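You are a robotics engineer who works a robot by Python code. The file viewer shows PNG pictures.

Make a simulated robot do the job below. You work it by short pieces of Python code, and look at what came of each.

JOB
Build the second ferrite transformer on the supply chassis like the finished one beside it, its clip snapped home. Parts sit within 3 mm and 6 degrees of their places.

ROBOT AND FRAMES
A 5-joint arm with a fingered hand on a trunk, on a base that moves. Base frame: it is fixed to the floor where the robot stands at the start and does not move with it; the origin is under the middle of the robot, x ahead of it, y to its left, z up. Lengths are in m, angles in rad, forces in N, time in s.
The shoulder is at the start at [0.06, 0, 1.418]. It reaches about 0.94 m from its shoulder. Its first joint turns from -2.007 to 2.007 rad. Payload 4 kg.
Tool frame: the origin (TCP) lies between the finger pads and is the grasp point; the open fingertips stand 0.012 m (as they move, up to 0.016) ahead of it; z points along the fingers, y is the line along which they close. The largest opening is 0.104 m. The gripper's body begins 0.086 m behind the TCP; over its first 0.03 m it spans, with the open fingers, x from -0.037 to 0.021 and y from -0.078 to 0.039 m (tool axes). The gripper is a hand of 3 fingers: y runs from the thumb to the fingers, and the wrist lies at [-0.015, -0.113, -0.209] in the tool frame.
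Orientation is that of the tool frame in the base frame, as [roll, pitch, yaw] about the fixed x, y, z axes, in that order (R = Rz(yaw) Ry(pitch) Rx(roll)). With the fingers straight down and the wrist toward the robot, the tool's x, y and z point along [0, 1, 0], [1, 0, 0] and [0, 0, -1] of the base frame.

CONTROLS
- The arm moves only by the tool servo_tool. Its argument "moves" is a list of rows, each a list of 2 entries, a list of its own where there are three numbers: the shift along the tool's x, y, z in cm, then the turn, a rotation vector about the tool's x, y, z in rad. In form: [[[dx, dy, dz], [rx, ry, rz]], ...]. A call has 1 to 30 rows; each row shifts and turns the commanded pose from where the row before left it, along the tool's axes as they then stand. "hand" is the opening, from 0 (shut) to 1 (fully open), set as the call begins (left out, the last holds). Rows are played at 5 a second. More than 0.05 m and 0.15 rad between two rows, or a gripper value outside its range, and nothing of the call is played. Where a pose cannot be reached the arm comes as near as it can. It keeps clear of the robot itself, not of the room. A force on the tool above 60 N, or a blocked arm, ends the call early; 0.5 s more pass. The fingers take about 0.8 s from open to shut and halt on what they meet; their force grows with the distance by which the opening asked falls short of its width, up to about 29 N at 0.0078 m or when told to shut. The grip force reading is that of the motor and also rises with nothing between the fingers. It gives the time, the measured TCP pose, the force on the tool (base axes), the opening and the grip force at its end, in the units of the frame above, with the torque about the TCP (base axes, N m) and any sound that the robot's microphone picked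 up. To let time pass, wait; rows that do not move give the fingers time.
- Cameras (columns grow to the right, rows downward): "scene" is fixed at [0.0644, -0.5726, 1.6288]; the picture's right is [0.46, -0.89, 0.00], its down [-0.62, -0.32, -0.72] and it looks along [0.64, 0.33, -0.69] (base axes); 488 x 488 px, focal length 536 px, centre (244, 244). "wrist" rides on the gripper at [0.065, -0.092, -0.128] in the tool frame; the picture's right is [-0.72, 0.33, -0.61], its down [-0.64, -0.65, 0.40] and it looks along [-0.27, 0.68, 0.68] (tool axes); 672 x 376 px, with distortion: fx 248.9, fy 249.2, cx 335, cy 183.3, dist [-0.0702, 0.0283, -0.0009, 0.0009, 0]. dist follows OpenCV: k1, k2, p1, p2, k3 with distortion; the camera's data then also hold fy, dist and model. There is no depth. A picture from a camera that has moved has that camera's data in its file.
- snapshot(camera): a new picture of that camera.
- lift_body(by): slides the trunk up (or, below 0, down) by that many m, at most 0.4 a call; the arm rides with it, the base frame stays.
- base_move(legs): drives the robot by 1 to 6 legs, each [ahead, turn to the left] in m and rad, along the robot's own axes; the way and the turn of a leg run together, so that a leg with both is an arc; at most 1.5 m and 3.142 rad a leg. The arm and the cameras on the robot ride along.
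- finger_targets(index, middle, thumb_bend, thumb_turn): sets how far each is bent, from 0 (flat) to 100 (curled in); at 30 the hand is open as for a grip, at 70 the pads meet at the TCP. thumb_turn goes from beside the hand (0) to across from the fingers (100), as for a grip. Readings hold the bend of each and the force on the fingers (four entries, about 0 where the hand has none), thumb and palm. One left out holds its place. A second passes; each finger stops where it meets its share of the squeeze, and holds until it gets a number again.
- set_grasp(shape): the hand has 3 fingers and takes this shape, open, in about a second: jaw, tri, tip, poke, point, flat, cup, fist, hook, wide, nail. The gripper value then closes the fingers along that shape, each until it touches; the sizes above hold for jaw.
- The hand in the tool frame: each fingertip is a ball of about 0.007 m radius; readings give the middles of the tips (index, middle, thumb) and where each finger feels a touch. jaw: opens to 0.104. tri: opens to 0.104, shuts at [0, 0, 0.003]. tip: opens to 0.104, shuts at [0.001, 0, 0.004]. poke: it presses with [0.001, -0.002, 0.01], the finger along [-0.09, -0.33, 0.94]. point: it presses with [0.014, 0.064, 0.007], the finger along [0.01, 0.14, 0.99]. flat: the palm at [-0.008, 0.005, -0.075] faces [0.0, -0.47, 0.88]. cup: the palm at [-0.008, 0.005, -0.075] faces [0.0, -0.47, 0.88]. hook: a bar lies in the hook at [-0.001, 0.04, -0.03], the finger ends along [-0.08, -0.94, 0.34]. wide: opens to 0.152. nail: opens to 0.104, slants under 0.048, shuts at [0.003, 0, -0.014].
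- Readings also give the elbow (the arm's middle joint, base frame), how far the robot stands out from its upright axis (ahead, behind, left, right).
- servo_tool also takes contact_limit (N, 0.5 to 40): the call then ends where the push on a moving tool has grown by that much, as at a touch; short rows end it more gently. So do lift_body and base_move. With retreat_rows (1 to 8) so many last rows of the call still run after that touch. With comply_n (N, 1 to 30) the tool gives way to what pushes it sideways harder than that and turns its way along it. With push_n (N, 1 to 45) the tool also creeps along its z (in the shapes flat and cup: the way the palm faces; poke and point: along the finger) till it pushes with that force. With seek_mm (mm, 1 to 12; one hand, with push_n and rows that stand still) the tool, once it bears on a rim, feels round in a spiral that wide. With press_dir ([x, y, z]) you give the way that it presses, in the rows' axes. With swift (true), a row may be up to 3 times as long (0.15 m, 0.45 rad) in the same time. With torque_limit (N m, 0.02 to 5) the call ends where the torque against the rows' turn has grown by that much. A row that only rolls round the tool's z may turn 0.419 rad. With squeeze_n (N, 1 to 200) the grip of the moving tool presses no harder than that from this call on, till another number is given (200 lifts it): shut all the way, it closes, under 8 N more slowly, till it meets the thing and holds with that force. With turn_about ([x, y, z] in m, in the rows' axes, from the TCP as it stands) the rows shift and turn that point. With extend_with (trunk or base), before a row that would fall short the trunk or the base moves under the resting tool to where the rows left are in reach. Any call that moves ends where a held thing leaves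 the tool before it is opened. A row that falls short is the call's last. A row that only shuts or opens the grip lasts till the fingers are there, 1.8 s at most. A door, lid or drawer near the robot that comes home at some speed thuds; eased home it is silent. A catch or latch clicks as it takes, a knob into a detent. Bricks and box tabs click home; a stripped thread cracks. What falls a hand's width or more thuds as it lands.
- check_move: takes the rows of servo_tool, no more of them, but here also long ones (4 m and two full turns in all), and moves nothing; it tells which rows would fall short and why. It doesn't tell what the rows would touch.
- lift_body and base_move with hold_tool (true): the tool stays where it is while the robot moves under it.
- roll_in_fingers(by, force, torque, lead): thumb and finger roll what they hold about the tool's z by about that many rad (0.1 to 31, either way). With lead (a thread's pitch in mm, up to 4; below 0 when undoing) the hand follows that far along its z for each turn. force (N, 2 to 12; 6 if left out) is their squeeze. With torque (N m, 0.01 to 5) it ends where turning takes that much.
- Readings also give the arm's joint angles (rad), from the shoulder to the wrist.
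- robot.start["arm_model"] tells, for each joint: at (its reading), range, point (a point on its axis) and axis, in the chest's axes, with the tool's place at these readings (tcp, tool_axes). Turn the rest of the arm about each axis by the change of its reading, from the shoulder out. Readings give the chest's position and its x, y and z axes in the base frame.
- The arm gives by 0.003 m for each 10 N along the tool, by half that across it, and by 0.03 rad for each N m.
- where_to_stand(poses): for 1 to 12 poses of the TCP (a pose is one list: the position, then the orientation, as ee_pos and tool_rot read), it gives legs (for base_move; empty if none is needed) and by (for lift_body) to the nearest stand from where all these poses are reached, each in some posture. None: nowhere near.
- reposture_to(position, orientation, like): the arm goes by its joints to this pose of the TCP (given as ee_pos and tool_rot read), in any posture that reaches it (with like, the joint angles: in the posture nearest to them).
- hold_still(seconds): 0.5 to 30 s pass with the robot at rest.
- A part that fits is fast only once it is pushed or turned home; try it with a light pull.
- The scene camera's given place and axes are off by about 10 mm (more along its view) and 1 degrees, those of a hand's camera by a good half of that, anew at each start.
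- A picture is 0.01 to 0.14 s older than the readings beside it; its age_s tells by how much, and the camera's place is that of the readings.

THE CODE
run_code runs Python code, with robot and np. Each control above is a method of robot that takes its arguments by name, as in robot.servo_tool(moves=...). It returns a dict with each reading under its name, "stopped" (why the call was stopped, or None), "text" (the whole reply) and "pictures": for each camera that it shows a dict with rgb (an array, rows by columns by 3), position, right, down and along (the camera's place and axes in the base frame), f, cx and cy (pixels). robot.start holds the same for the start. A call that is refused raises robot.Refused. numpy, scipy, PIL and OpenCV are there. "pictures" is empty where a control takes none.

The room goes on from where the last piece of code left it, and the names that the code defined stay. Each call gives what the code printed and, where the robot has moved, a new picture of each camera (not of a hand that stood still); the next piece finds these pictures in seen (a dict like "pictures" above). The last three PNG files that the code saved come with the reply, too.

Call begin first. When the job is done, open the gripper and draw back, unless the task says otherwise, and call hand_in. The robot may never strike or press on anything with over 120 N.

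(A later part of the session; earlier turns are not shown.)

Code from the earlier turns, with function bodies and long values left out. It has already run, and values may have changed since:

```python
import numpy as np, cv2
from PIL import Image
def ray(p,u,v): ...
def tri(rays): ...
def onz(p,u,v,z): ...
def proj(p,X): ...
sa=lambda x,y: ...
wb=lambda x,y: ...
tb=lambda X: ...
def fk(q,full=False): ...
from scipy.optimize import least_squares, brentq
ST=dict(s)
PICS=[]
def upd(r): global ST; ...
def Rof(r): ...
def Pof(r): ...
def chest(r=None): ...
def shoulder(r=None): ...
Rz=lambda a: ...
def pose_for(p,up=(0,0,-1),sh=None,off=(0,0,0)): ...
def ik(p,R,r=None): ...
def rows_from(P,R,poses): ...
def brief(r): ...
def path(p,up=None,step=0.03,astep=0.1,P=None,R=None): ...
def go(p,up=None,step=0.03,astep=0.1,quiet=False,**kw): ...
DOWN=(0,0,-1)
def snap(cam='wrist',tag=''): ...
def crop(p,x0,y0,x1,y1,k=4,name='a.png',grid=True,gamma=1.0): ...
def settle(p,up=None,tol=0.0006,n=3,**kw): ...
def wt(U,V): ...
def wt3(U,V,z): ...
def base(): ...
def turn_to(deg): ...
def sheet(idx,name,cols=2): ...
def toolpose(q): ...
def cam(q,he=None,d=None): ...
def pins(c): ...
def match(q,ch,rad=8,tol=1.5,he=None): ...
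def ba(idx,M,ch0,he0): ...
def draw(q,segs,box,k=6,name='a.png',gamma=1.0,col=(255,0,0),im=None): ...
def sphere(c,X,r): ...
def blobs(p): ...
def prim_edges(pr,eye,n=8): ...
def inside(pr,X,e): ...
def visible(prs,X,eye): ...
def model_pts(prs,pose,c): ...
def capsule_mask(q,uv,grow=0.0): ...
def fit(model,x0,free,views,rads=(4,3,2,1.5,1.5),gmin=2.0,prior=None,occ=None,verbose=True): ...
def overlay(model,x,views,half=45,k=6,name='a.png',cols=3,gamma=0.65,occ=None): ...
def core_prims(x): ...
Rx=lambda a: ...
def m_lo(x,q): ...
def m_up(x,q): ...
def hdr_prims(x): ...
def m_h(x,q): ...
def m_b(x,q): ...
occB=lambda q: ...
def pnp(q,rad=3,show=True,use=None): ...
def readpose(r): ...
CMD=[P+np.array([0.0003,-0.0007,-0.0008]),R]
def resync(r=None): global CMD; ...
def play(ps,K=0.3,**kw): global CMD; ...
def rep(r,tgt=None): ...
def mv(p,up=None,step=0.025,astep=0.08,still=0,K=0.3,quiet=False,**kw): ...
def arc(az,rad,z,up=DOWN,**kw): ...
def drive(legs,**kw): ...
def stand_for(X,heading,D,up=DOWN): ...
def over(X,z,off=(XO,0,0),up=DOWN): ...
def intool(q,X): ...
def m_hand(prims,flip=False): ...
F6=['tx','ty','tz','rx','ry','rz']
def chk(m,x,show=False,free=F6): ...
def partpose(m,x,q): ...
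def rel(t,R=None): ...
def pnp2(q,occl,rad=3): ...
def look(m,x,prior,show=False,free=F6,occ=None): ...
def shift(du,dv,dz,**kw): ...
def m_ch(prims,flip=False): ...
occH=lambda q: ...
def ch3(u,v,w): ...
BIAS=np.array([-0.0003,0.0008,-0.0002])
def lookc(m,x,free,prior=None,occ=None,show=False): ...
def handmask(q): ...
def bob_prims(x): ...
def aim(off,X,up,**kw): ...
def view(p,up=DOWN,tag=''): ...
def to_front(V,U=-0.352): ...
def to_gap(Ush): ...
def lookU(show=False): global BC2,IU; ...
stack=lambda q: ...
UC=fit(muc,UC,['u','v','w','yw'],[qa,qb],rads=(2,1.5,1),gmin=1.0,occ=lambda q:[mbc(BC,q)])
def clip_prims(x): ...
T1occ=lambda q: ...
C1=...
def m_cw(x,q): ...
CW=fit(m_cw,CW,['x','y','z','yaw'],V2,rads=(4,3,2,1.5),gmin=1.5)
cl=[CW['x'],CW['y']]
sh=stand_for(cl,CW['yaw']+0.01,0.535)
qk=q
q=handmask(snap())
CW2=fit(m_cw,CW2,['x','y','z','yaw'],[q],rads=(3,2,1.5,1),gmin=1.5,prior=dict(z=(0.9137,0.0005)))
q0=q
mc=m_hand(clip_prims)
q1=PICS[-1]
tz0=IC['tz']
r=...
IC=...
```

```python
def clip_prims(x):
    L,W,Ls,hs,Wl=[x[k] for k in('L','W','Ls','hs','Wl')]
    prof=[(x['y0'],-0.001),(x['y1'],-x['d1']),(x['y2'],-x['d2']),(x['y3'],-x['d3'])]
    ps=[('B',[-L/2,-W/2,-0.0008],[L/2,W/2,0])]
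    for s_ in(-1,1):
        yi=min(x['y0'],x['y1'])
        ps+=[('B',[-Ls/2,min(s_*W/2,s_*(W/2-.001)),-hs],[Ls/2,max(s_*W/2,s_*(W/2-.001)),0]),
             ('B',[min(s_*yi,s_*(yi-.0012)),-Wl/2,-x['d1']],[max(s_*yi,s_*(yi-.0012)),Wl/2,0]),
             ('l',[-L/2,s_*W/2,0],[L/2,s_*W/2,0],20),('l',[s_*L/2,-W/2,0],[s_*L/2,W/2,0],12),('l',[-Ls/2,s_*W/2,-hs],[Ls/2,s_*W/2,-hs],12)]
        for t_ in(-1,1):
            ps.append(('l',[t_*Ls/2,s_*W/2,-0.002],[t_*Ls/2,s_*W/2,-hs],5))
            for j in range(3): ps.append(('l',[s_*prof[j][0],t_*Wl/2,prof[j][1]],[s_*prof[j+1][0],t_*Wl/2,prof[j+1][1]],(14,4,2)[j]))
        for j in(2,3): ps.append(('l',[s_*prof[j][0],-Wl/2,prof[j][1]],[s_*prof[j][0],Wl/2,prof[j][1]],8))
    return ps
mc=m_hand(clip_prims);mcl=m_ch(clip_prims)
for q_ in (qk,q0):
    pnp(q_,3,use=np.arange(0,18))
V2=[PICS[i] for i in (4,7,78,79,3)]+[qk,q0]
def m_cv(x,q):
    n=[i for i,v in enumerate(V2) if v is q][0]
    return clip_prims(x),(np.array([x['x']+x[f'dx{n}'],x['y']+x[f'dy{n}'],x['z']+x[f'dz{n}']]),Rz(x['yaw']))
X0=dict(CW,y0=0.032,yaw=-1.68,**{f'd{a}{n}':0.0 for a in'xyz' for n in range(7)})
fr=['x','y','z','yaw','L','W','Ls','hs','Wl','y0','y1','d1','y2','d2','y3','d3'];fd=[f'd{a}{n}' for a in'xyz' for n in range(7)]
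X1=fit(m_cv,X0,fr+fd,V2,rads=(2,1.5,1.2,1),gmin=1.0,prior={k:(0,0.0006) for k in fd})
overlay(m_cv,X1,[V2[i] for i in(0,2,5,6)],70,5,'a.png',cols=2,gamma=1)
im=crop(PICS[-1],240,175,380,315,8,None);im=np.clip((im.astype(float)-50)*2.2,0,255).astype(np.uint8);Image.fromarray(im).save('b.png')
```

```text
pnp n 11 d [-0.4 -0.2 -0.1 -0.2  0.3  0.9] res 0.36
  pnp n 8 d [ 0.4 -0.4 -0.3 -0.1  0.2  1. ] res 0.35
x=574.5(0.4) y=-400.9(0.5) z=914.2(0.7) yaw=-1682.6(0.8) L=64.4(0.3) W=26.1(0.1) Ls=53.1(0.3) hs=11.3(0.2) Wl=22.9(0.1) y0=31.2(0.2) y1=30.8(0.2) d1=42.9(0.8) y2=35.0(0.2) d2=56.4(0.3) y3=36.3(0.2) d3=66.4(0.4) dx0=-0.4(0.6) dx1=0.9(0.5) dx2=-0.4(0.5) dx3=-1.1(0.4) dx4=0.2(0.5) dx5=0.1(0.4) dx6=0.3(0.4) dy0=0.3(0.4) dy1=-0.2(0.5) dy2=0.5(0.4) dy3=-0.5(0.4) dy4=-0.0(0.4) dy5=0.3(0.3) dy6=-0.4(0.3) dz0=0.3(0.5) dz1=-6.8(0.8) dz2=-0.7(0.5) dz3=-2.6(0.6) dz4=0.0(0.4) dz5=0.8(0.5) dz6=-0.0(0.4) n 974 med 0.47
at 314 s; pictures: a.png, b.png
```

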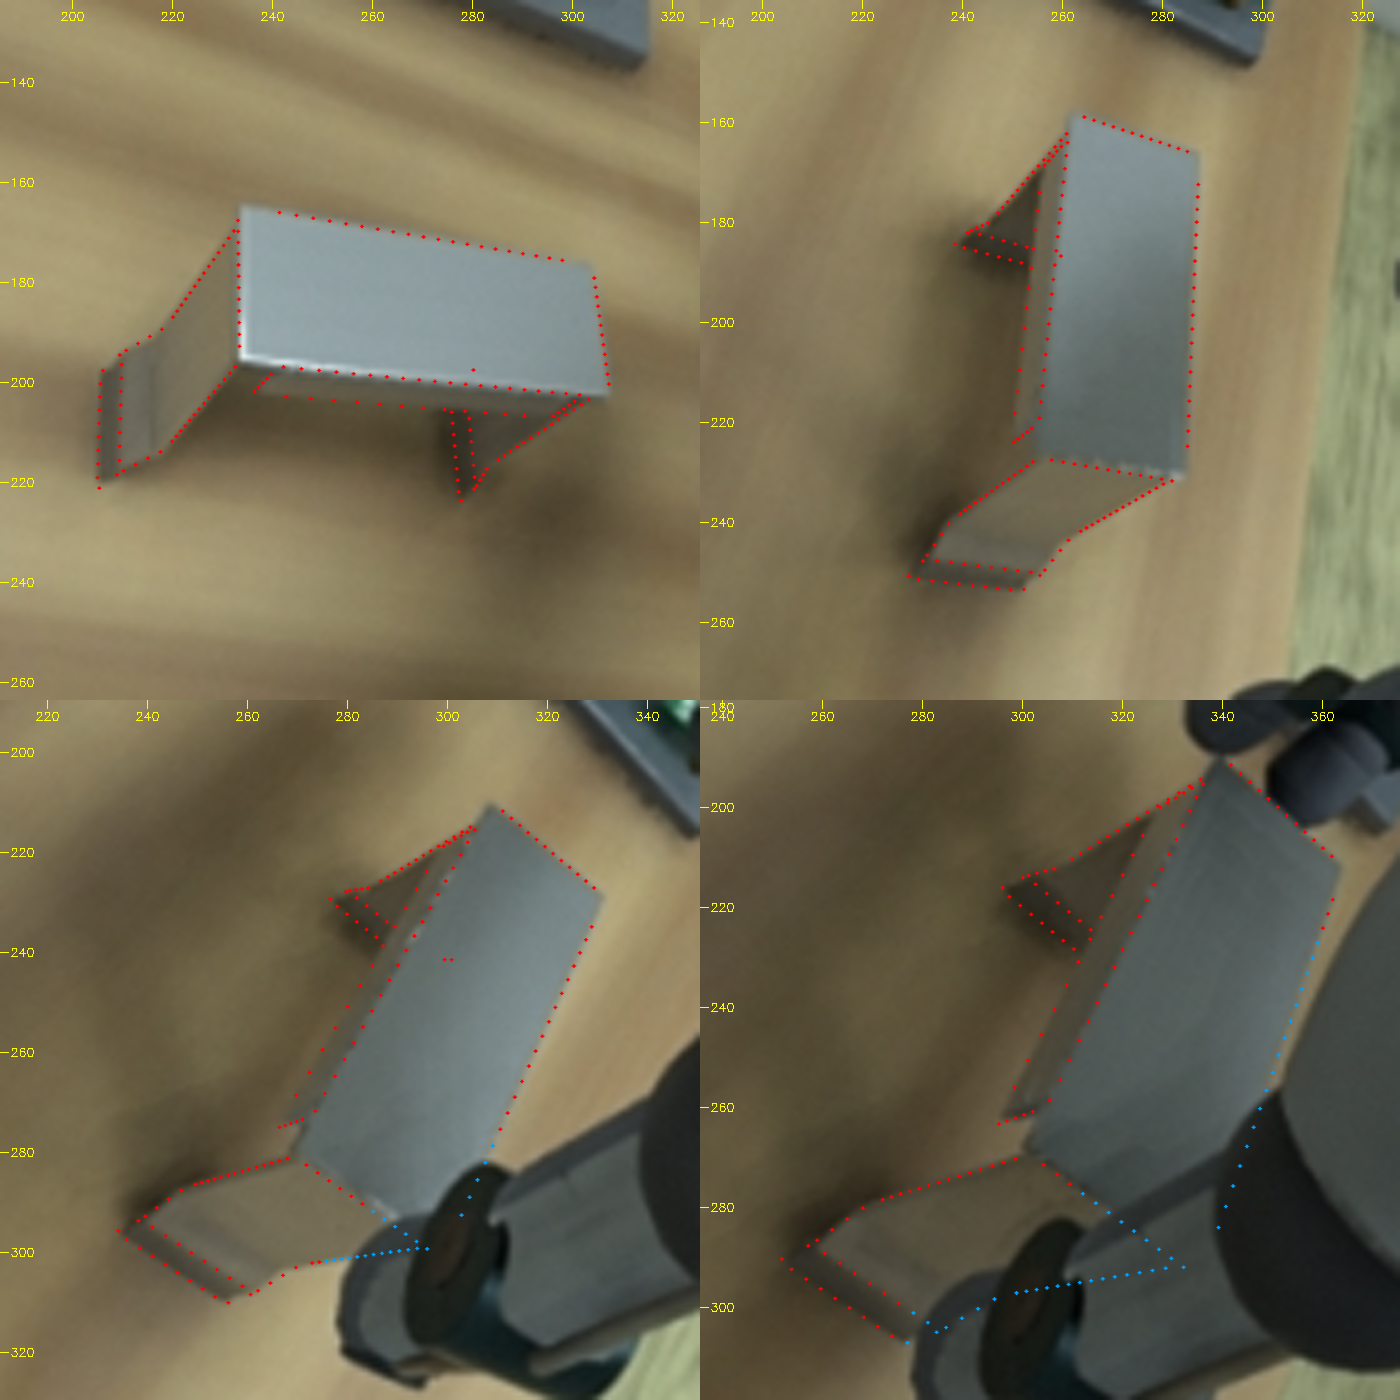

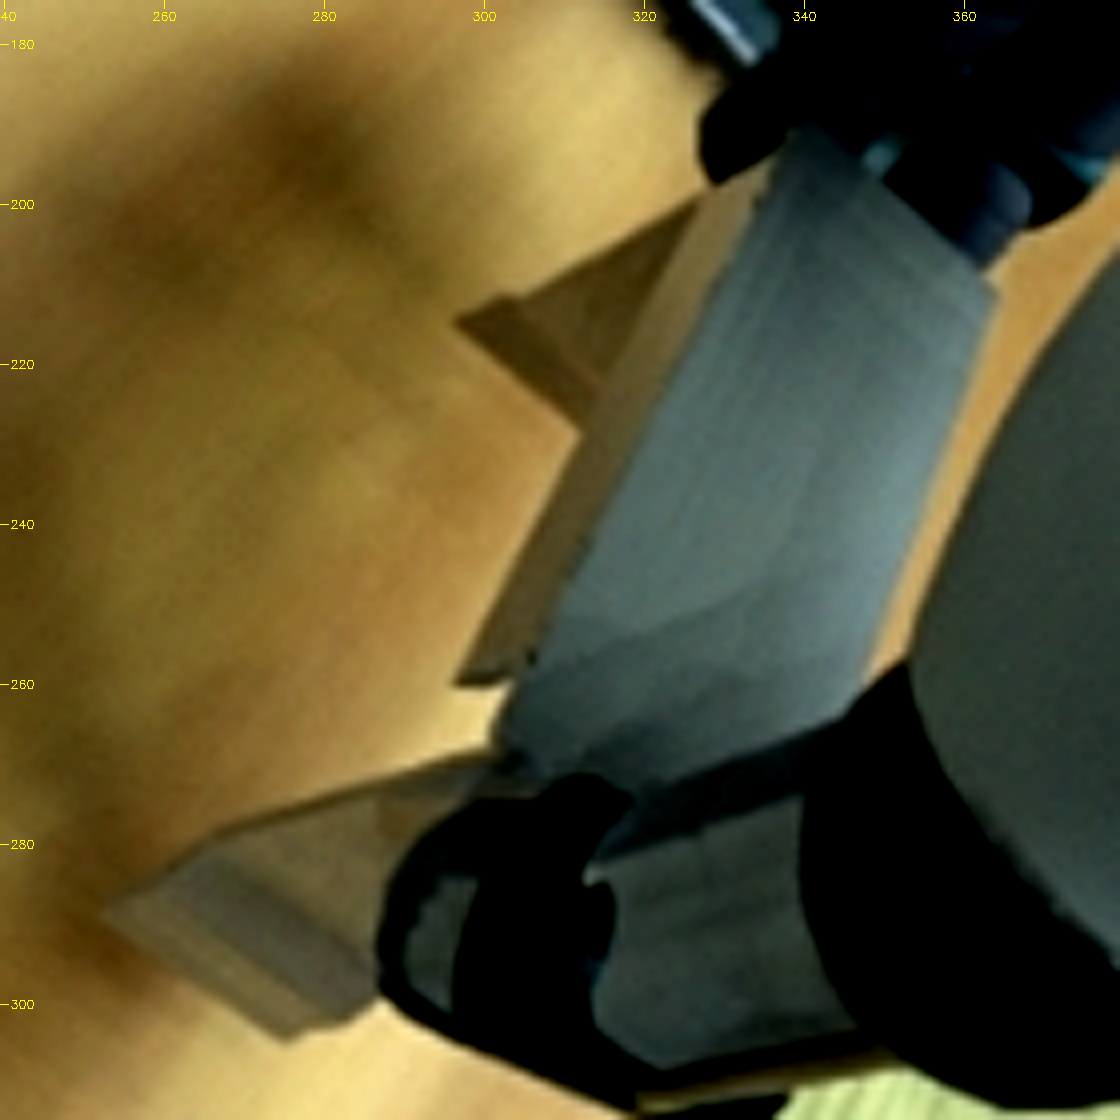

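```python
CS=dict(L=0.064,W=0.0264,Ls=0.0525,hs=0.0108,Wl=0.0225,y0=0.0315,y1=0.031,d1=0.044,y2=0.035,d2=0.0565,y3=0.0362,d3=0.0658)
C1.update(CS);IC.update(CS)
q=PICS[-1]
pts=[([0.0362-0.0005,0.01125,-0.0658],(296.3,214.7)),([-0.0362,0.01125,-0.0658],(252.3,288.3)),([-0.0362,-0.01125,-0.0658],(275.3,304.6)),
     ([0.032,-0.0132,0],(364.4,211)),([-0.032,0.0132,0],(301,267)),([-0.02625,0.0132,-0.0108],(296.2,260.2))]
def f(v):
    x=dict(IC,**dict(zip(F6,v)));t,R=partpose(mc,x,q)
    return np.r_[((proj(cam(q),np.array([p[0] for p in pts])@R.T+t)-np.array([p[1] for p in pts]))/0.5).ravel(),(v[2]+0.0055)/0.0005,(v[1]+0.0012)/0.001]
o=least_squares(f,[IC[k] for k in F6],x_scale=1e-3);print(1e3*o.x,o.fun.round(1));IC.update(zip(F6,map(float,o.x)))
t,R=partpose(mc,IC,q);print('feet middle in tool',1e3*intool(q,t+R@[0,0,-0.0658]))
PC=dict(tz=(IC['tz'],0.0002),rx=(IC['rx'],0.003),ty=(IC['ty'],0.0003))
IC2=fit(mc,IC,F6,[q],rads=(1.5,1,1),gmin=1.0,prior=PC)
overlay(mc,IC,[q],70,6,'a.png');overlay(mc,IC2,[q],70,6,'b.png')
```

```text
[-2.6569 -0.5649 -5.6612 -2.6588 12.8975  9.7993] [-1.   0.2 -0.9 -0.6  1.7 -0.3  0.6  0.7  0.6 -1.2 -1.3  1.5 -0.3  0.6]
feet middle in tool [-1.8092 -0.3858 60.1331]
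tx=-2.2(0.1) ty=-0.7(0.2) tz=-6.8(0.2) rx=13.1(2.3) ry=20.3(2.6) rz=18.6(1.7) n 121 med 0.44
at 314 s; pictures: a.png, b.png
```

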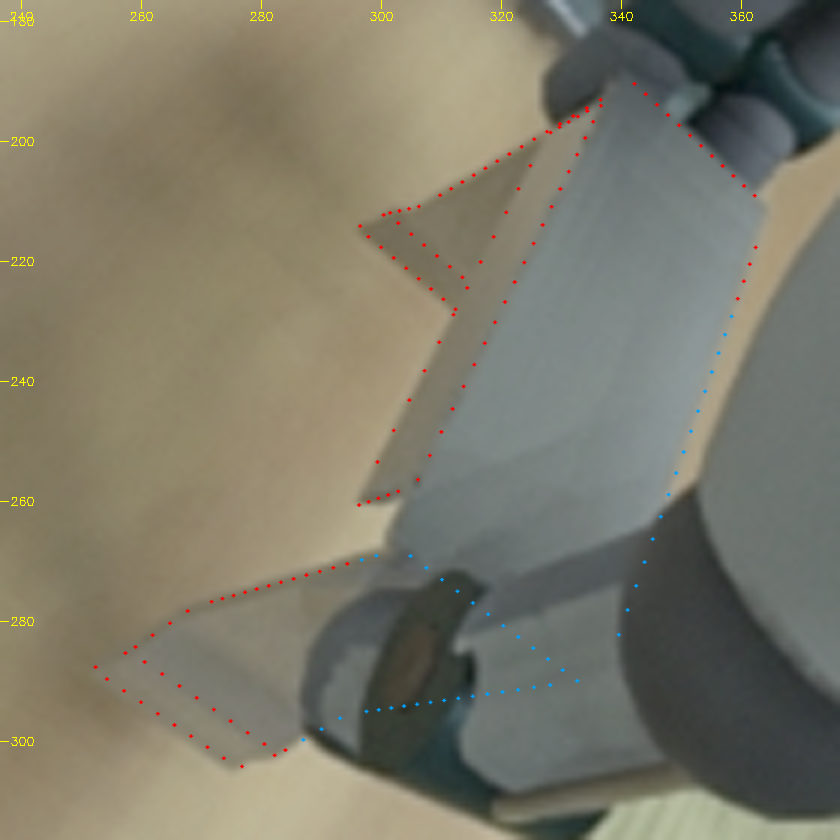

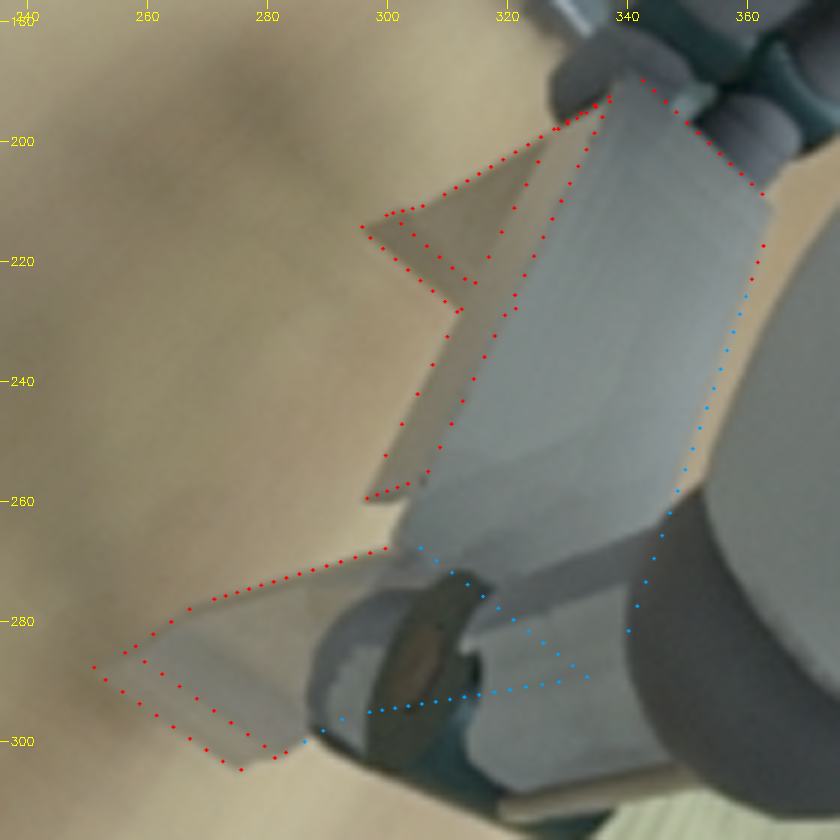

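```python
IC.update(tx=-0.0025,ty=-0.0007,tz=-0.0059,rx=0.0,ry=0.014,rz=0.012)
PC=dict(tz=(-0.0059,0.0001),rx=(0.0,0.002),ty=(-0.0007,0.0003),ry=(0.014,0.008))
mv(CMD[0]+[0,0,0.105],DOWN,step=0.012);arc(-90,0.5,1.04)
drive([[0.231-tb(shoulder())[0],0]]);print(tb(shoulder()))
UC.update(u=-0.0005,v=0.0002,w=0.030,yw=0.005)
def lookC(show=False,dofit=True):
    global IC
    q=handmask(snap());pnp2(q,stack(q)+[mc(IC,q)])
    if dofit: IC=fit(mc,IC,F6,[q],rads=(1.5,1,1),gmin=1.0,prior=PC,occ=stack)
    t,R=partpose(mc,IC,q);d,s_=rel(t,R);df,sf=rel(t+R@[0,0,-0.0658]);print('    top',s_,' feet',sf)
    if show: overlay(mc,IC,[q],80,6)
    return d,df
mv(over(ch3(-0.0004,0.0,0)-BIAS,1.03,off=(-0.002,-0.0007,0)),DOWN,step=0.012)
mv(over(ch3(-0.0004,0.0,0)-BIAS,0.992,off=(-0.002,-0.0007,0)),DOWN,step=0.006,contact_limit=2.5,still=2)
d,df=lookC(True)
ps=robot.snapshot(camera='scene')['pictures']['scene'];crop(ps,290,200,420,340,7,'b.png');
```

```text
t 316.1 P [ 0.5751 -0.4027  1.0393] err [-0.4 -0.8  0.4] hd -81.6 up [ 0.001  0.004 -1.   ] F [-0.5, 0.3, -0.3] op 0.0582 gf 8.9 stop None []
t 317.4 P [ 0.4947 -0.3451  1.0407] err [2.7 0.4 0.7] hd -91.5 up [-0.002 -0.001 -1.   ] F [-0.1, -0.4, -0.5] op 0.0581 gf 9.0 stop None []
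base [0.1663 0.3869] 0.03 stop None op 0.0581 gf 9.1
[0.2235 0.3876]
t 321.2 P [ 0.7323 -0.475   1.0281] err [-0.3 -0.5 -1.9] hd -88.5 up [-0.001 -0.002 -1.   ] F [-0.1, -0.1, 0.0] op 0.0582 gf 9.5 stop None []
t 323.2 P [ 0.732  -0.4753  0.9928] err [-0.6 -0.9  0.8] hd -88.6 up [ 0.  0. -1.] F [-0.26, -0.44, -0.62] op 0.0605 gf 8.6 stop None []
  pnp n 5 d [ 0.4  0.5 -0.3  0.1 -0.1  0.1] res 0.09
tx=-1.8(0.1) ty=-1.0(0.2) tz=-6.7(0.2) rx=0.4(1.9) ry=-38.5(2.1) rz=14.0(1.8) n 115 med 0.47
    top uvz [  0.7  -1.  132.9] yaw 0.7 tilt [2.2 0. ]  feet uvz [-1.8 -1.  67.1]
at 323 s; pictures: scene, wrist, a.png, b.png
```

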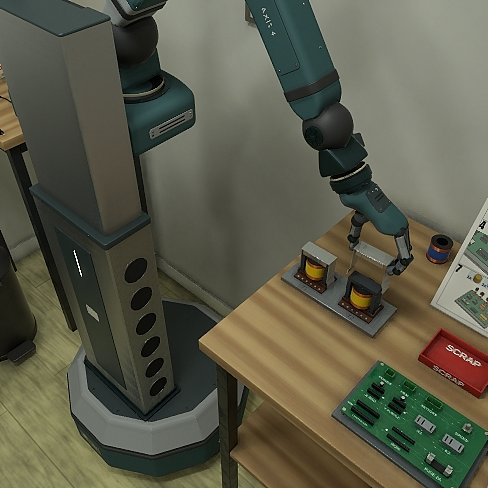

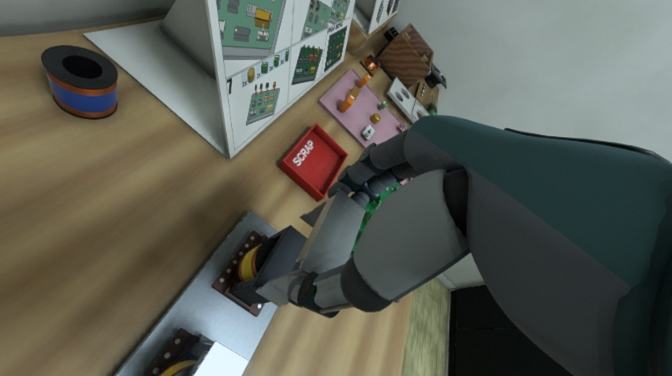

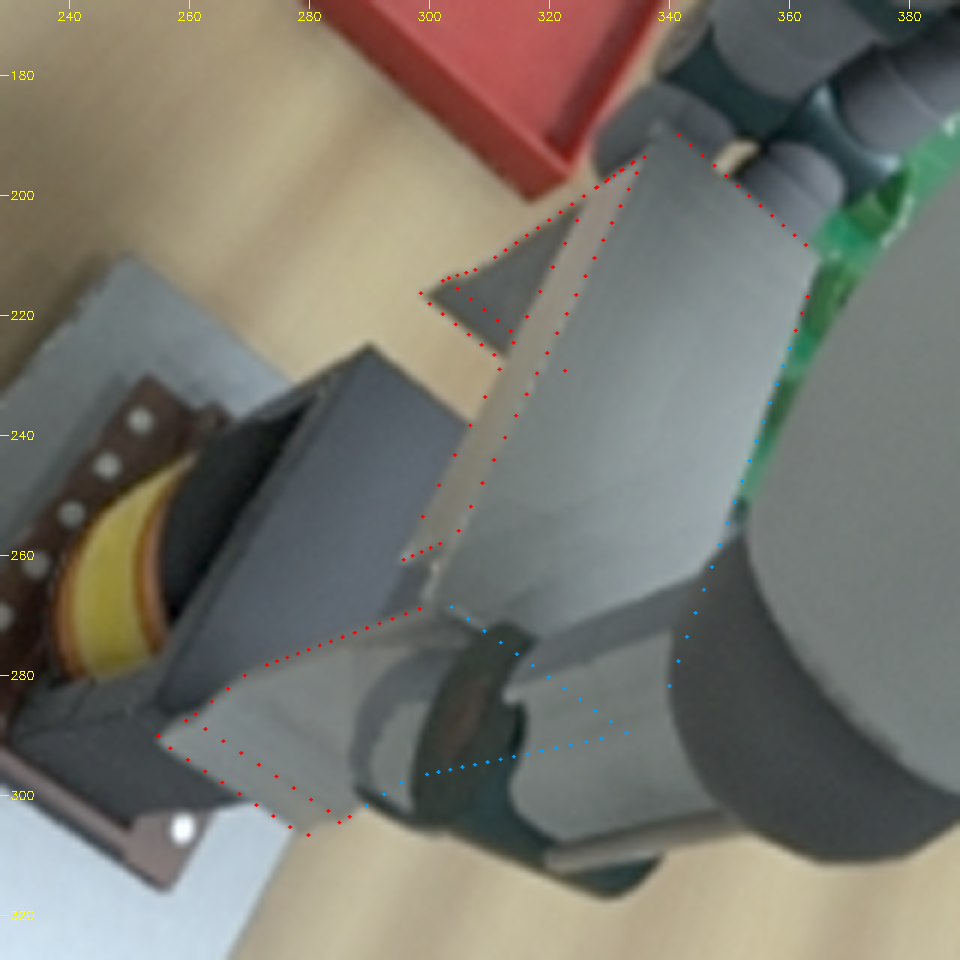

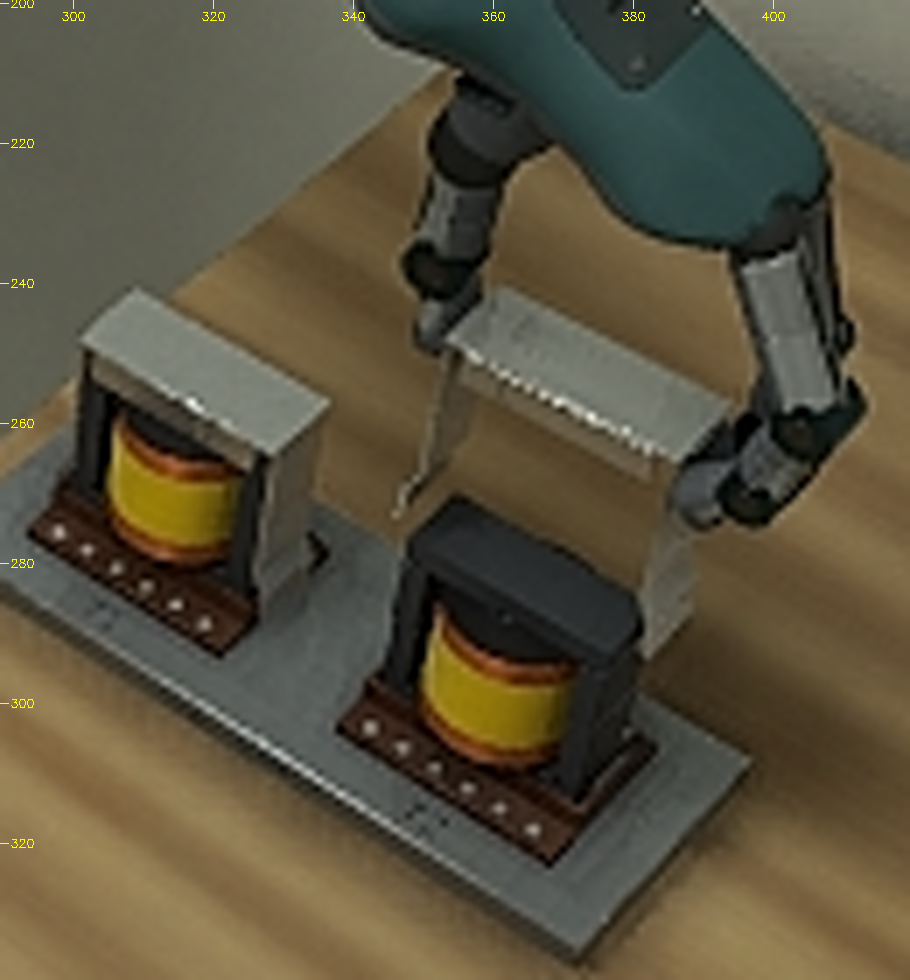

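```python
shift(0,0,0.008,still=1)
drive([[-0.016,0]]);print(tb(shoulder()))
UPV=(0.03,0,-1);PC['ry']=(-0.03,0.01)
off=np.array([IC['tx'],IC['ty'],IC['tz']])
aim(off,ch3(-0.0004,0.0,0.0658+0.066)-BIAS,UPV,step=0.005,contact_limit=2.5,still=2)
d,df=lookC(True)
```

```text
t 323.8 P [ 0.7319 -0.4753  0.9991] err [-0.5 -0.5 -1.2] hd -88.6 up [ 0.001  0.002 -1.   ] F [0.2, 0.2, -1.0] op 0.0613 gf 8.8 stop None []
base [0.149  0.3851] 0.32 stop None op 0.0603 gf 9.1
[0.2064 0.3887]
t 326.2 P [ 0.734  -0.475   0.9916] err [ 1.6 -0.1  0.2] hd -89.1 up [ 0.028 -0.006 -1.   ] F [-0.06, -0.13, -0.22] op 0.0603 gf 9.1 stop None []
  pnp n 5 d [ 0.   0.7 -0.3  0.1 -0.   0.2] res 0.1
tx=-1.4(0.1) ty=-0.9(0.2) tz=-6.6(0.2) rx=3.4(2.5) ry=-21.2(2.4) rz=24.9(1.8) n 118 med 0.53
    top uvz [  2.2  -0.4 131.8] yaw -0.5 tilt [-0.4 -0.5]  feet uvz [ 2.6  0.2 66. ]
at 326 s; pictures: scene, wrist, a.png
```

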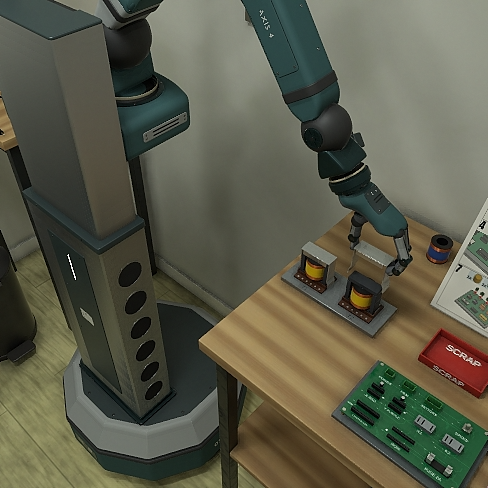

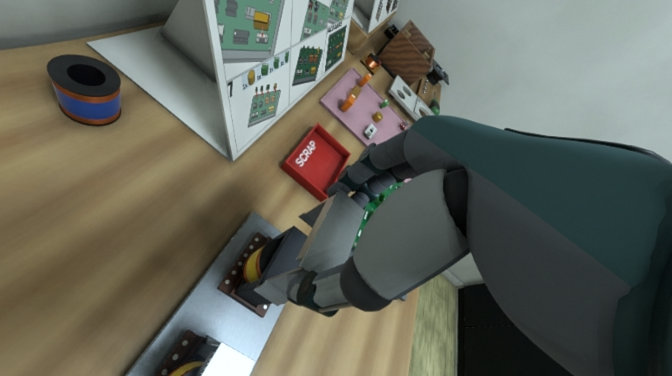

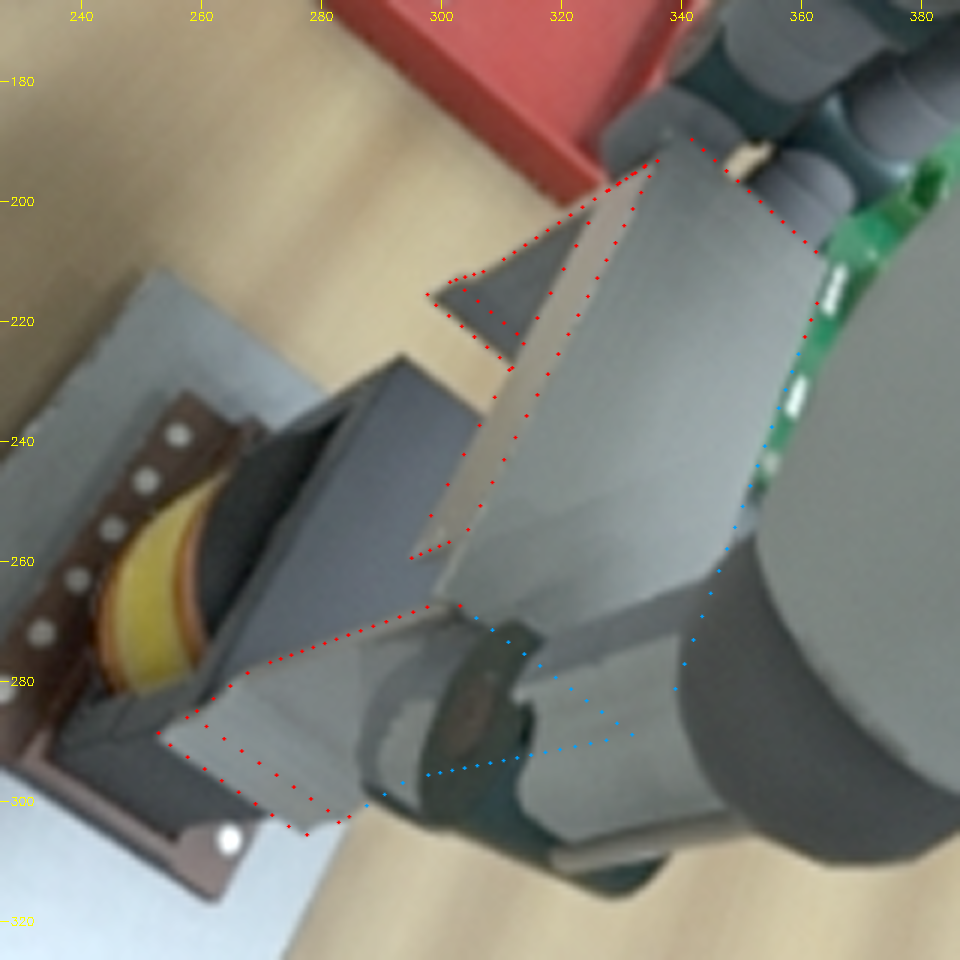

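```python
TG=np.array([-0.0003,0.0])
r=shift(*(TG-(d[:2]+df[:2])/2),-0.003,step=0.002,contact_limit=2.5,still=2);d,df=lookC()
for i in range(5):
    e=TG-(d[:2]+df[:2])/2;e=0.6*e if np.linalg.norm(e)>0.0004 else e*0
    r=shift(*e,-(0.004 if i<2 else 0.007),step=0.002,contact_limit=2.5,still=2);d,df=lookC()
    if r['stopped'] or r.get('mean force',r['force'])[2]>1.0: break
overlay(mc,IC,[PICS[-1]],80,6)
ps=robot.snapshot(camera='scene')['pictures']['scene'];crop(ps,290,200,420,340,7,'b.png');
```

```text
t 327.4 P [ 0.7321 -0.474   0.9892] err [2.2 0.1 0.8] hd -89.5 up [ 0.029  0.001 -1.   ] F [-0.06, 0.04, -0.02] op 0.0603 gf 8.4 stop None []
  pnp n 6 d [-0.1  0.4  0.2  0.2  0.1  0.3] res 0.08
tx=-1.5(0.1) ty=-0.9(0.2) tz=-6.6(0.2) rx=3.1(2.4) ry=-19.9(2.4) rz=26.0(1.8) n 114 med 0.46
    top uvz [ -0.    0.1 129.6] yaw -0.9 tilt [-0.5 -0.2]  feet uvz [ 0.6  0.3 63.8]
t 328.7 P [ 0.7312 -0.4749  0.9848] err [ 1.7 -0.8  0.4] hd -89.5 up [ 0.028 -0.    -1.   ] F [0.28, 0.03, -0.61] op 0.0587 gf 9.0 stop None []
  pnp n 5 d [-0.4  0.8 -0.4  0.1  0.1  0.2] res 0.09
tx=-1.8(0.1) ty=-1.1(0.2) tz=-6.7(0.2) rx=7.2(2.6) ry=-20.4(2.2) rz=20.7(1.6) n 117 med 0.4
    top uvz [ -1.1  -0.6 125. ] yaw -0.7 tilt [-0.5 -0.4]  feet uvz [-0.6 -0.  59.2]
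t 330.2 P [ 0.732  -0.4745  0.9804] err [ 2.2 -0.5  0. ] hd -89.4 up [ 0.028 -0.    -1.   ] F [-0.08, 0.02, -0.19] op 0.0599 gf 9.4 stop None []
  pnp n 6 d [-0.3  0.7 -0.   0.2  0.1 -0.1] res 0.07
tx=-2.0(0.1) ty=-1.3(0.2) tz=-6.7(0.2) rx=0.2(1.6) ry=-16.5(2.3) rz=16.6(1.9) n 119 med 0.48
    top uvz [ -0.9   0.3 121.2] yaw -0.4 tilt [-0.7 -0.1]  feet uvz [-0.   0.4 55.4]
t 331.6 P [ 0.731  -0.4742  0.9723] err [ 1.1 -0.2 -1.1] hd -89.5 up [ 0.028 -0.    -1.   ] F [-0.2, 0.04, -0.26] op 0.0595 gf 8.9 stop None []
  pnp n 6 d [ 0.3  0.7 -0.2  0.1 -0.   0.2] res 0.06
tx=-1.9(0.1) ty=-0.9(0.2) tz=-6.7(0.2) rx=8.4(3.2) ry=-16.8(2.4) rz=8.7(1.5) n 119 med 0.38
    top uvz [ -1.3  -0.1 112.8] yaw 0.1 tilt [-0.7 -0.5]  feet uvz [-0.6  0.5 47. ]
t 333.0 P [ 0.7313 -0.4745  0.966 ] err [ 1.1 -0.3 -0.4] hd -89.5 up [ 0.028  0.001 -1.   ] F [-0.03, 0.5, -0.49] op 0.0589 gf 9.4 stop None []
  pnp n 6 d [ 0.   0.9 -0.1  0.2  0.2  1. ] res 0.3
tx=-1.3(0.1) ty=-0.6(0.2) tz=-6.8(0.2) rx=18.4(3.2) ry=-30.4(2.3) rz=32.2(1.4) n 110 med 0.31
    top uvz [ -0.5  -0.2 106.3] yaw -1.2 tilt [ 0.1 -1.1]  feet uvz [-0.6  1.  40.5]
t 334.4 P [ 0.7324 -0.4752  0.9592] err [ 2.1 -0.7 -0.2] hd -89.5 up [ 0.029 -0.001 -1.   ] F [-0.22, 0.12, -0.38] op 0.0586 gf 8.6 stop None []
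  pnp n 5 d [-0.8  0.7 -0.1  0.1  0.1  0.3] res 0.11
tx=-1.8(0.1) ty=-0.8(0.2) tz=-6.9(0.2) rx=22.5(2.9) ry=-33.2(2.2) rz=16.9(1.4) n 114 med 0.36
    top uvz [-0.4 -1.3 99.9] yaw -0.4 tilt [ 0.2 -1.4]  feet uvz [-0.7  0.3 34.1]
at 334 s; pictures: scene, wrist, a.png, b.png
```

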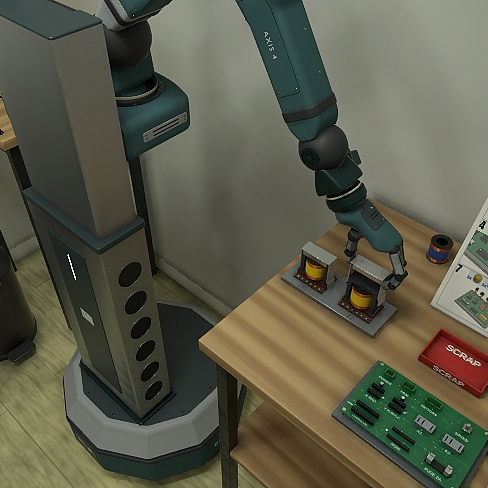

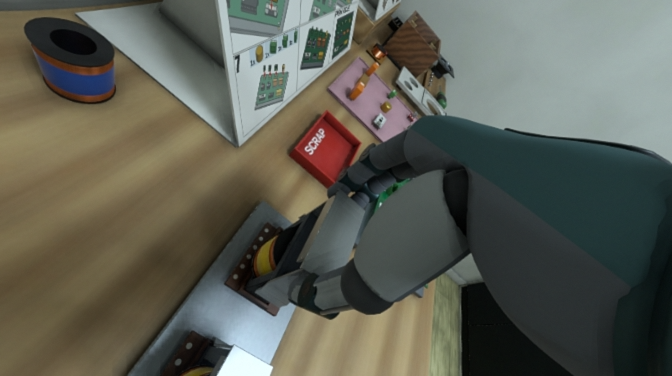

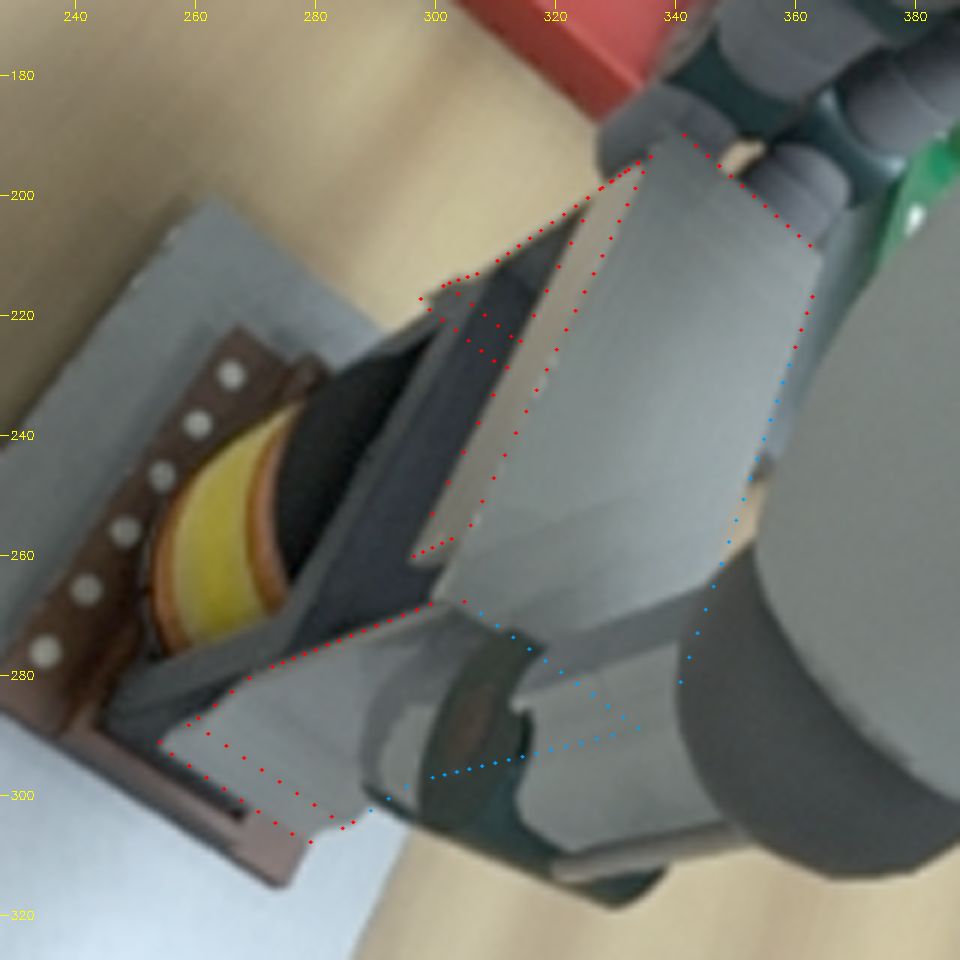

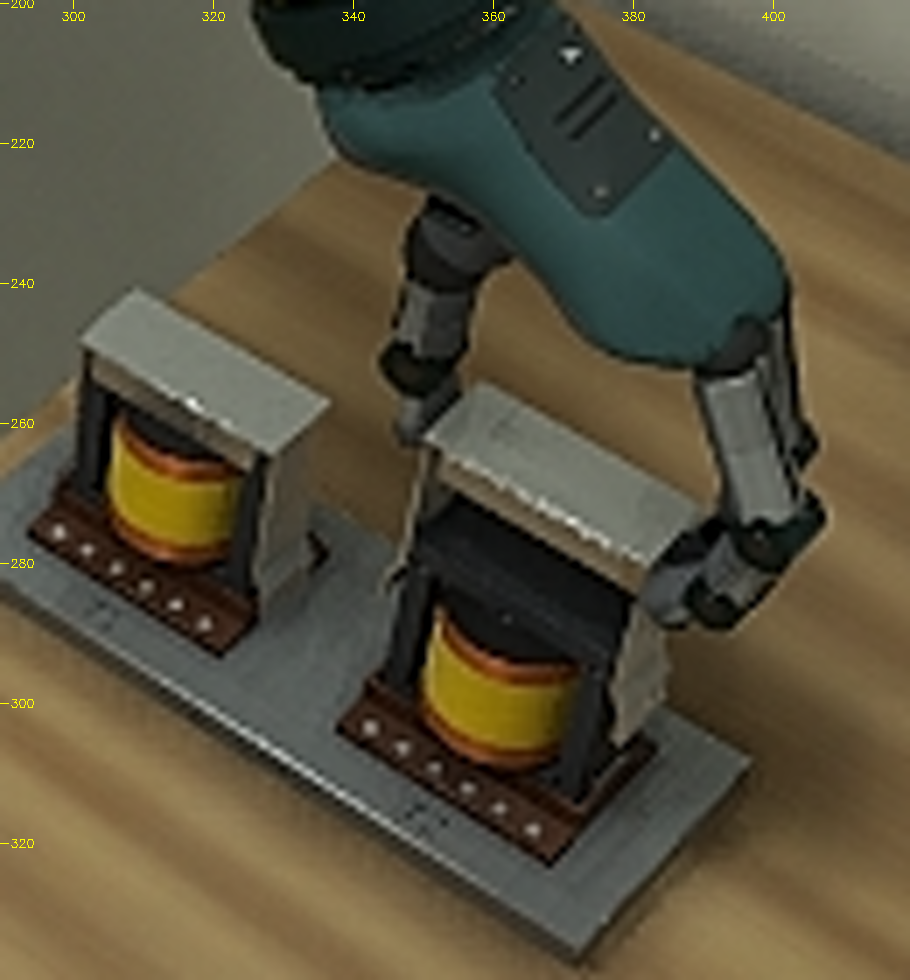

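```python
PC['rx']=(0.002,0.001)
for i in range(10):
    e=TG-(0.7*d[:2]+0.3*df[:2]);e=0.5*e if np.linalg.norm(e)>0.0004 else e*0
    dz=min(0.008,max(0.002,d[2]-0.074))
    r=shift(*e,-dz,step=0.002 if dz>0.002 else 0.001,contact_limit=2.5,still=2);d,df=lookC()
    if r['stopped'] or r.get('mean force',r['force'])[2]>1.0 or d[2]<0.064: break
print(r['text'])
overlay(mc,IC,[PICS[-1]],80,6)
ps=robot.snapshot(camera='scene')['pictures']['scene'];crop(ps,290,220,410,340,8,'b.png');
```

```text
t 336.0 P [ 0.7321 -0.475   0.9515] err [ 1.6 -0.9  0.1] hd -89.5 up [ 0.029 -0.    -1.   ] F [-0.13, -0.35, -0.24] op 0.0603 gf 9.7 stop None []
  pnp n 5 d [-0.4  0.9 -0.2  0.1  0.   0.1] res 0.1
tx=-2.1(0.1) ty=-0.5(0.2) tz=-6.3(0.2) rx=18.5(3.9) ry=-18.3(2.8) rz=24.0(1.6) n 113 med 0.51
    top uvz [-0.6 -0.8 91. ] yaw -0.8 tilt [-0.7 -1.1]  feet uvz [ 0.1  0.4 25.2]
t 337.6 P [ 0.7324 -0.4739  0.9426] err [ 1.8 -0.  -0.7] hd -89.5 up [ 0.029 -0.    -1.   ] F [-0.09, 0.29, -0.39] op 0.0603 gf 9.1 stop None []
  pnp n 5 d [ 0.1  0.4  0.2  0.  -0.   0.1] res 0.08
tx=-2.0(0.1) ty=-0.6(0.2) tz=-6.5(0.2) rx=19.7(3.1) ry=-20.3(2.4) rz=23.1(1.5) n 114 med 0.36
    top uvz [-0.4 -0.1 82.6] yaw -0.7 tilt [-0.5 -1.2]  feet uvz [ 0.2  1.3 16.9]
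t 339.4 P [ 0.732  -0.4744  0.9352] err [ 1.4 -0.5 -0.1] hd -89.5 up [ 0.029 -0.    -1.   ] F [0.18, -0.11, -0.46] op 0.0603 gf 9.1 stop None []
  pnp n 5 d [-0.3  0.6  0.1  0.1  0.   0.3] res 0.08
tx=-1.7(0.1) ty=-1.0(0.2) tz=-7.2(0.2) rx=29.8(4.0) ry=-17.1(2.7) rz=26.5(1.8) n 103 med 0.49
    top uvz [-0.3 -0.3 75.9] yaw -0.9 tilt [-0.7 -1.8]  feet uvz [ 0.5  1.7 10.1]
t 340.5 P [ 0.7323 -0.475   0.9337] err [ 1.7 -1.1  0.3] hd -89.5 up [ 0.029  0.    -1.   ] F [0.33, 0.24, -0.47] op 0.0603 gf 8.7 stop None []
  pnp n 5 d [-0.2  0.6 -0.4  0.1  0.   0. ] res 0.08
tx=-1.8(0.1) ty=-0.8(0.2) tz=-6.8(0.2) rx=25.5(3.9) ry=-18.5(2.7) rz=24.3(1.7) n 104 med 0.52
    top uvz [-0.3 -0.4 74.1] yaw -0.8 tilt [-0.6 -1.5]  feet uvz [0.4 1.3 8.3]
t 341.7 P [ 0.7317 -0.4757  0.9308] err [ 1.1 -1.8 -0.6] hd -89.5 up [ 0.029  0.    -1.   ] F [0.48, -0.2, -0.2] op 0.0594 gf 9.0 stop None []
  pnp n 5 d [-0.2  1.  -0.1  0.1  0.   0.5] res 0.09
tx=-1.8(0.1) ty=-0.7(0.2) tz=-6.4(0.2) rx=19.9(3.4) ry=-27.2(2.4) rz=13.1(1.7) n 110 med 0.53
    top uvz [-0.4 -0.8 71. ] yaw -0.2 tilt [-0.1 -1.1]  feet uvz [-0.2  0.5  5.2]
t 343.0 P [ 0.7334 -0.475   0.929 ] err [ 2.8 -1.1 -0.4] hd -89.4 up [ 0.031 -0.001 -1.   ] F [0.01, -0.07, -0.4] op 0.0594 gf 8.9 stop None []
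  pnp n 5 d [-0.7  0.6 -0.3  0.1  0.   0.5] res 0.12
tx=-1.9(0.1) ty=-0.6(0.2) tz=-6.3(0.2) rx=24.1(3.3) ry=-27.0(2.6) rz=12.6(1.6) n 110 med 0.43
    top uvz [ 0.2 -0.6 68.9] yaw -0.0 tilt [-0.2 -1.4]  feet uvz [0.5 1.1 3.1]
t 344.2 P [ 0.7323 -0.4744  0.9276] err [ 2.  -0.7  0.2] hd -89.5 up [ 0.03   0.001 -1.   ] F [0.02, -0.24, -0.35] op 0.0585 gf 8.9 stop None []
  pnp n 5 d [-0.5  0.9 -0.4  0.2  0.   0.5] res 0.11
tx=-1.9(0.1) ty=-0.6(0.2) tz=-6.8(0.2) rx=25.7(3.2) ry=-8.9(2.7) rz=13.7(1.7) n 114 med 0.56
    top uvz [-0.4 -0.1 67.9] yaw -0.1 tilt [-1.2 -1.4]  feet uvz [1.  1.5 2.1]
t 345.4 P [ 0.7332 -0.4748  0.9248] err [ 3.1 -0.9 -0.6] hd -89.5 up [ 0.03 -0.   -1.  ] F [-0.07, 0.4, -0.46] op 0.0585 gf 8.6 stop None []
  pnp n 5 d [-1.4  1.   0.1  0.1  0.   0.4] res 0.1
tx=-2.0(0.1) ty=-0.4(0.2) tz=-6.6(0.2) rx=24.3(3.0) ry=-2.2(2.5) rz=14.0(1.7) n 112 med 0.47
    top uvz [-0.6 -0.9 65.4] yaw -0.2 tilt [-1.6 -1.5]  feet uvz [ 1.2  0.8 -0.3]
t 346.6 P [ 0.7317 -0.4742  0.923 ] err [ 1.7 -0.5 -0.3] hd -89.5 up [ 0.03   0.001 -1.   ] F [-0.23, -0.58, 1.15] op 0.0585 gf 9.4 stop None []
  pnp n 5 d [-0.5  1.2 -0.5  0.2  0.   0.4] res 0.1
tx=-1.5(0.1) ty=-0.5(0.2) tz=-6.8(0.2) rx=16.0(3.2) ry=-25.5(2.6) rz=15.5(1.6) n 108 med 0.41
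    top uvz [-1.1 -0.1 63.1] yaw -0.3 tilt [-0.2 -0.9]  feet uvz [-0.9  0.9 -2.7]
time: 346.6
ee_pos: [0.7324, -0.4751, 0.9235]
tool_rot: [3.139, -0.03, -0.242]
force: [-0.3, -0.6, 0.8]
mean force: [-0.23, -0.58, 1.15]
moment: [-0.02, 0.0, 0.0]
opening: 0.0585
grasp_force: 9.4
shape: jaw
bend: [48.0, 48.0, 48.0, 100.0]
finger forces: [5.2, 3.9, 0.0, 0.0, 8.8, 0.0]
fingertips: [[0.0057, 0.0362, 0.0045], [-0.0113, 0.0359, 0.0042], [0.0005, -0.0397, 0.0028]]
touch: [[0.0068, 0.0308, 0.004], [-0.0113, 0.0306, 0.0042], [0.0001, -0.0327, 0.0032]]
joint angles: [1.52, 0.775, 0.0, 1.922, 0.0, -0.202, 0.049]
elbow: [0.7735, -0.1759, 1.4352]
joints allow a turn about the tool's z of: [0.0, 0.0]
trunk travel left (down, up): [-0.732, 0.258]
robot x, y, heading: [0.7708, 0.0957, -0.251]
stands out: [0.286, 0.286, 0.326, 0.632]
chest position: [0.7712, 0.098, 1.2194]
chest axes: [[0.9679, -0.2513, 0.0], [0.2513, 0.9679, 0.0001], [0.0, -0.0001, 1.0]]
at 347 s; pictures: scene, wrist, a.png, b.png
```

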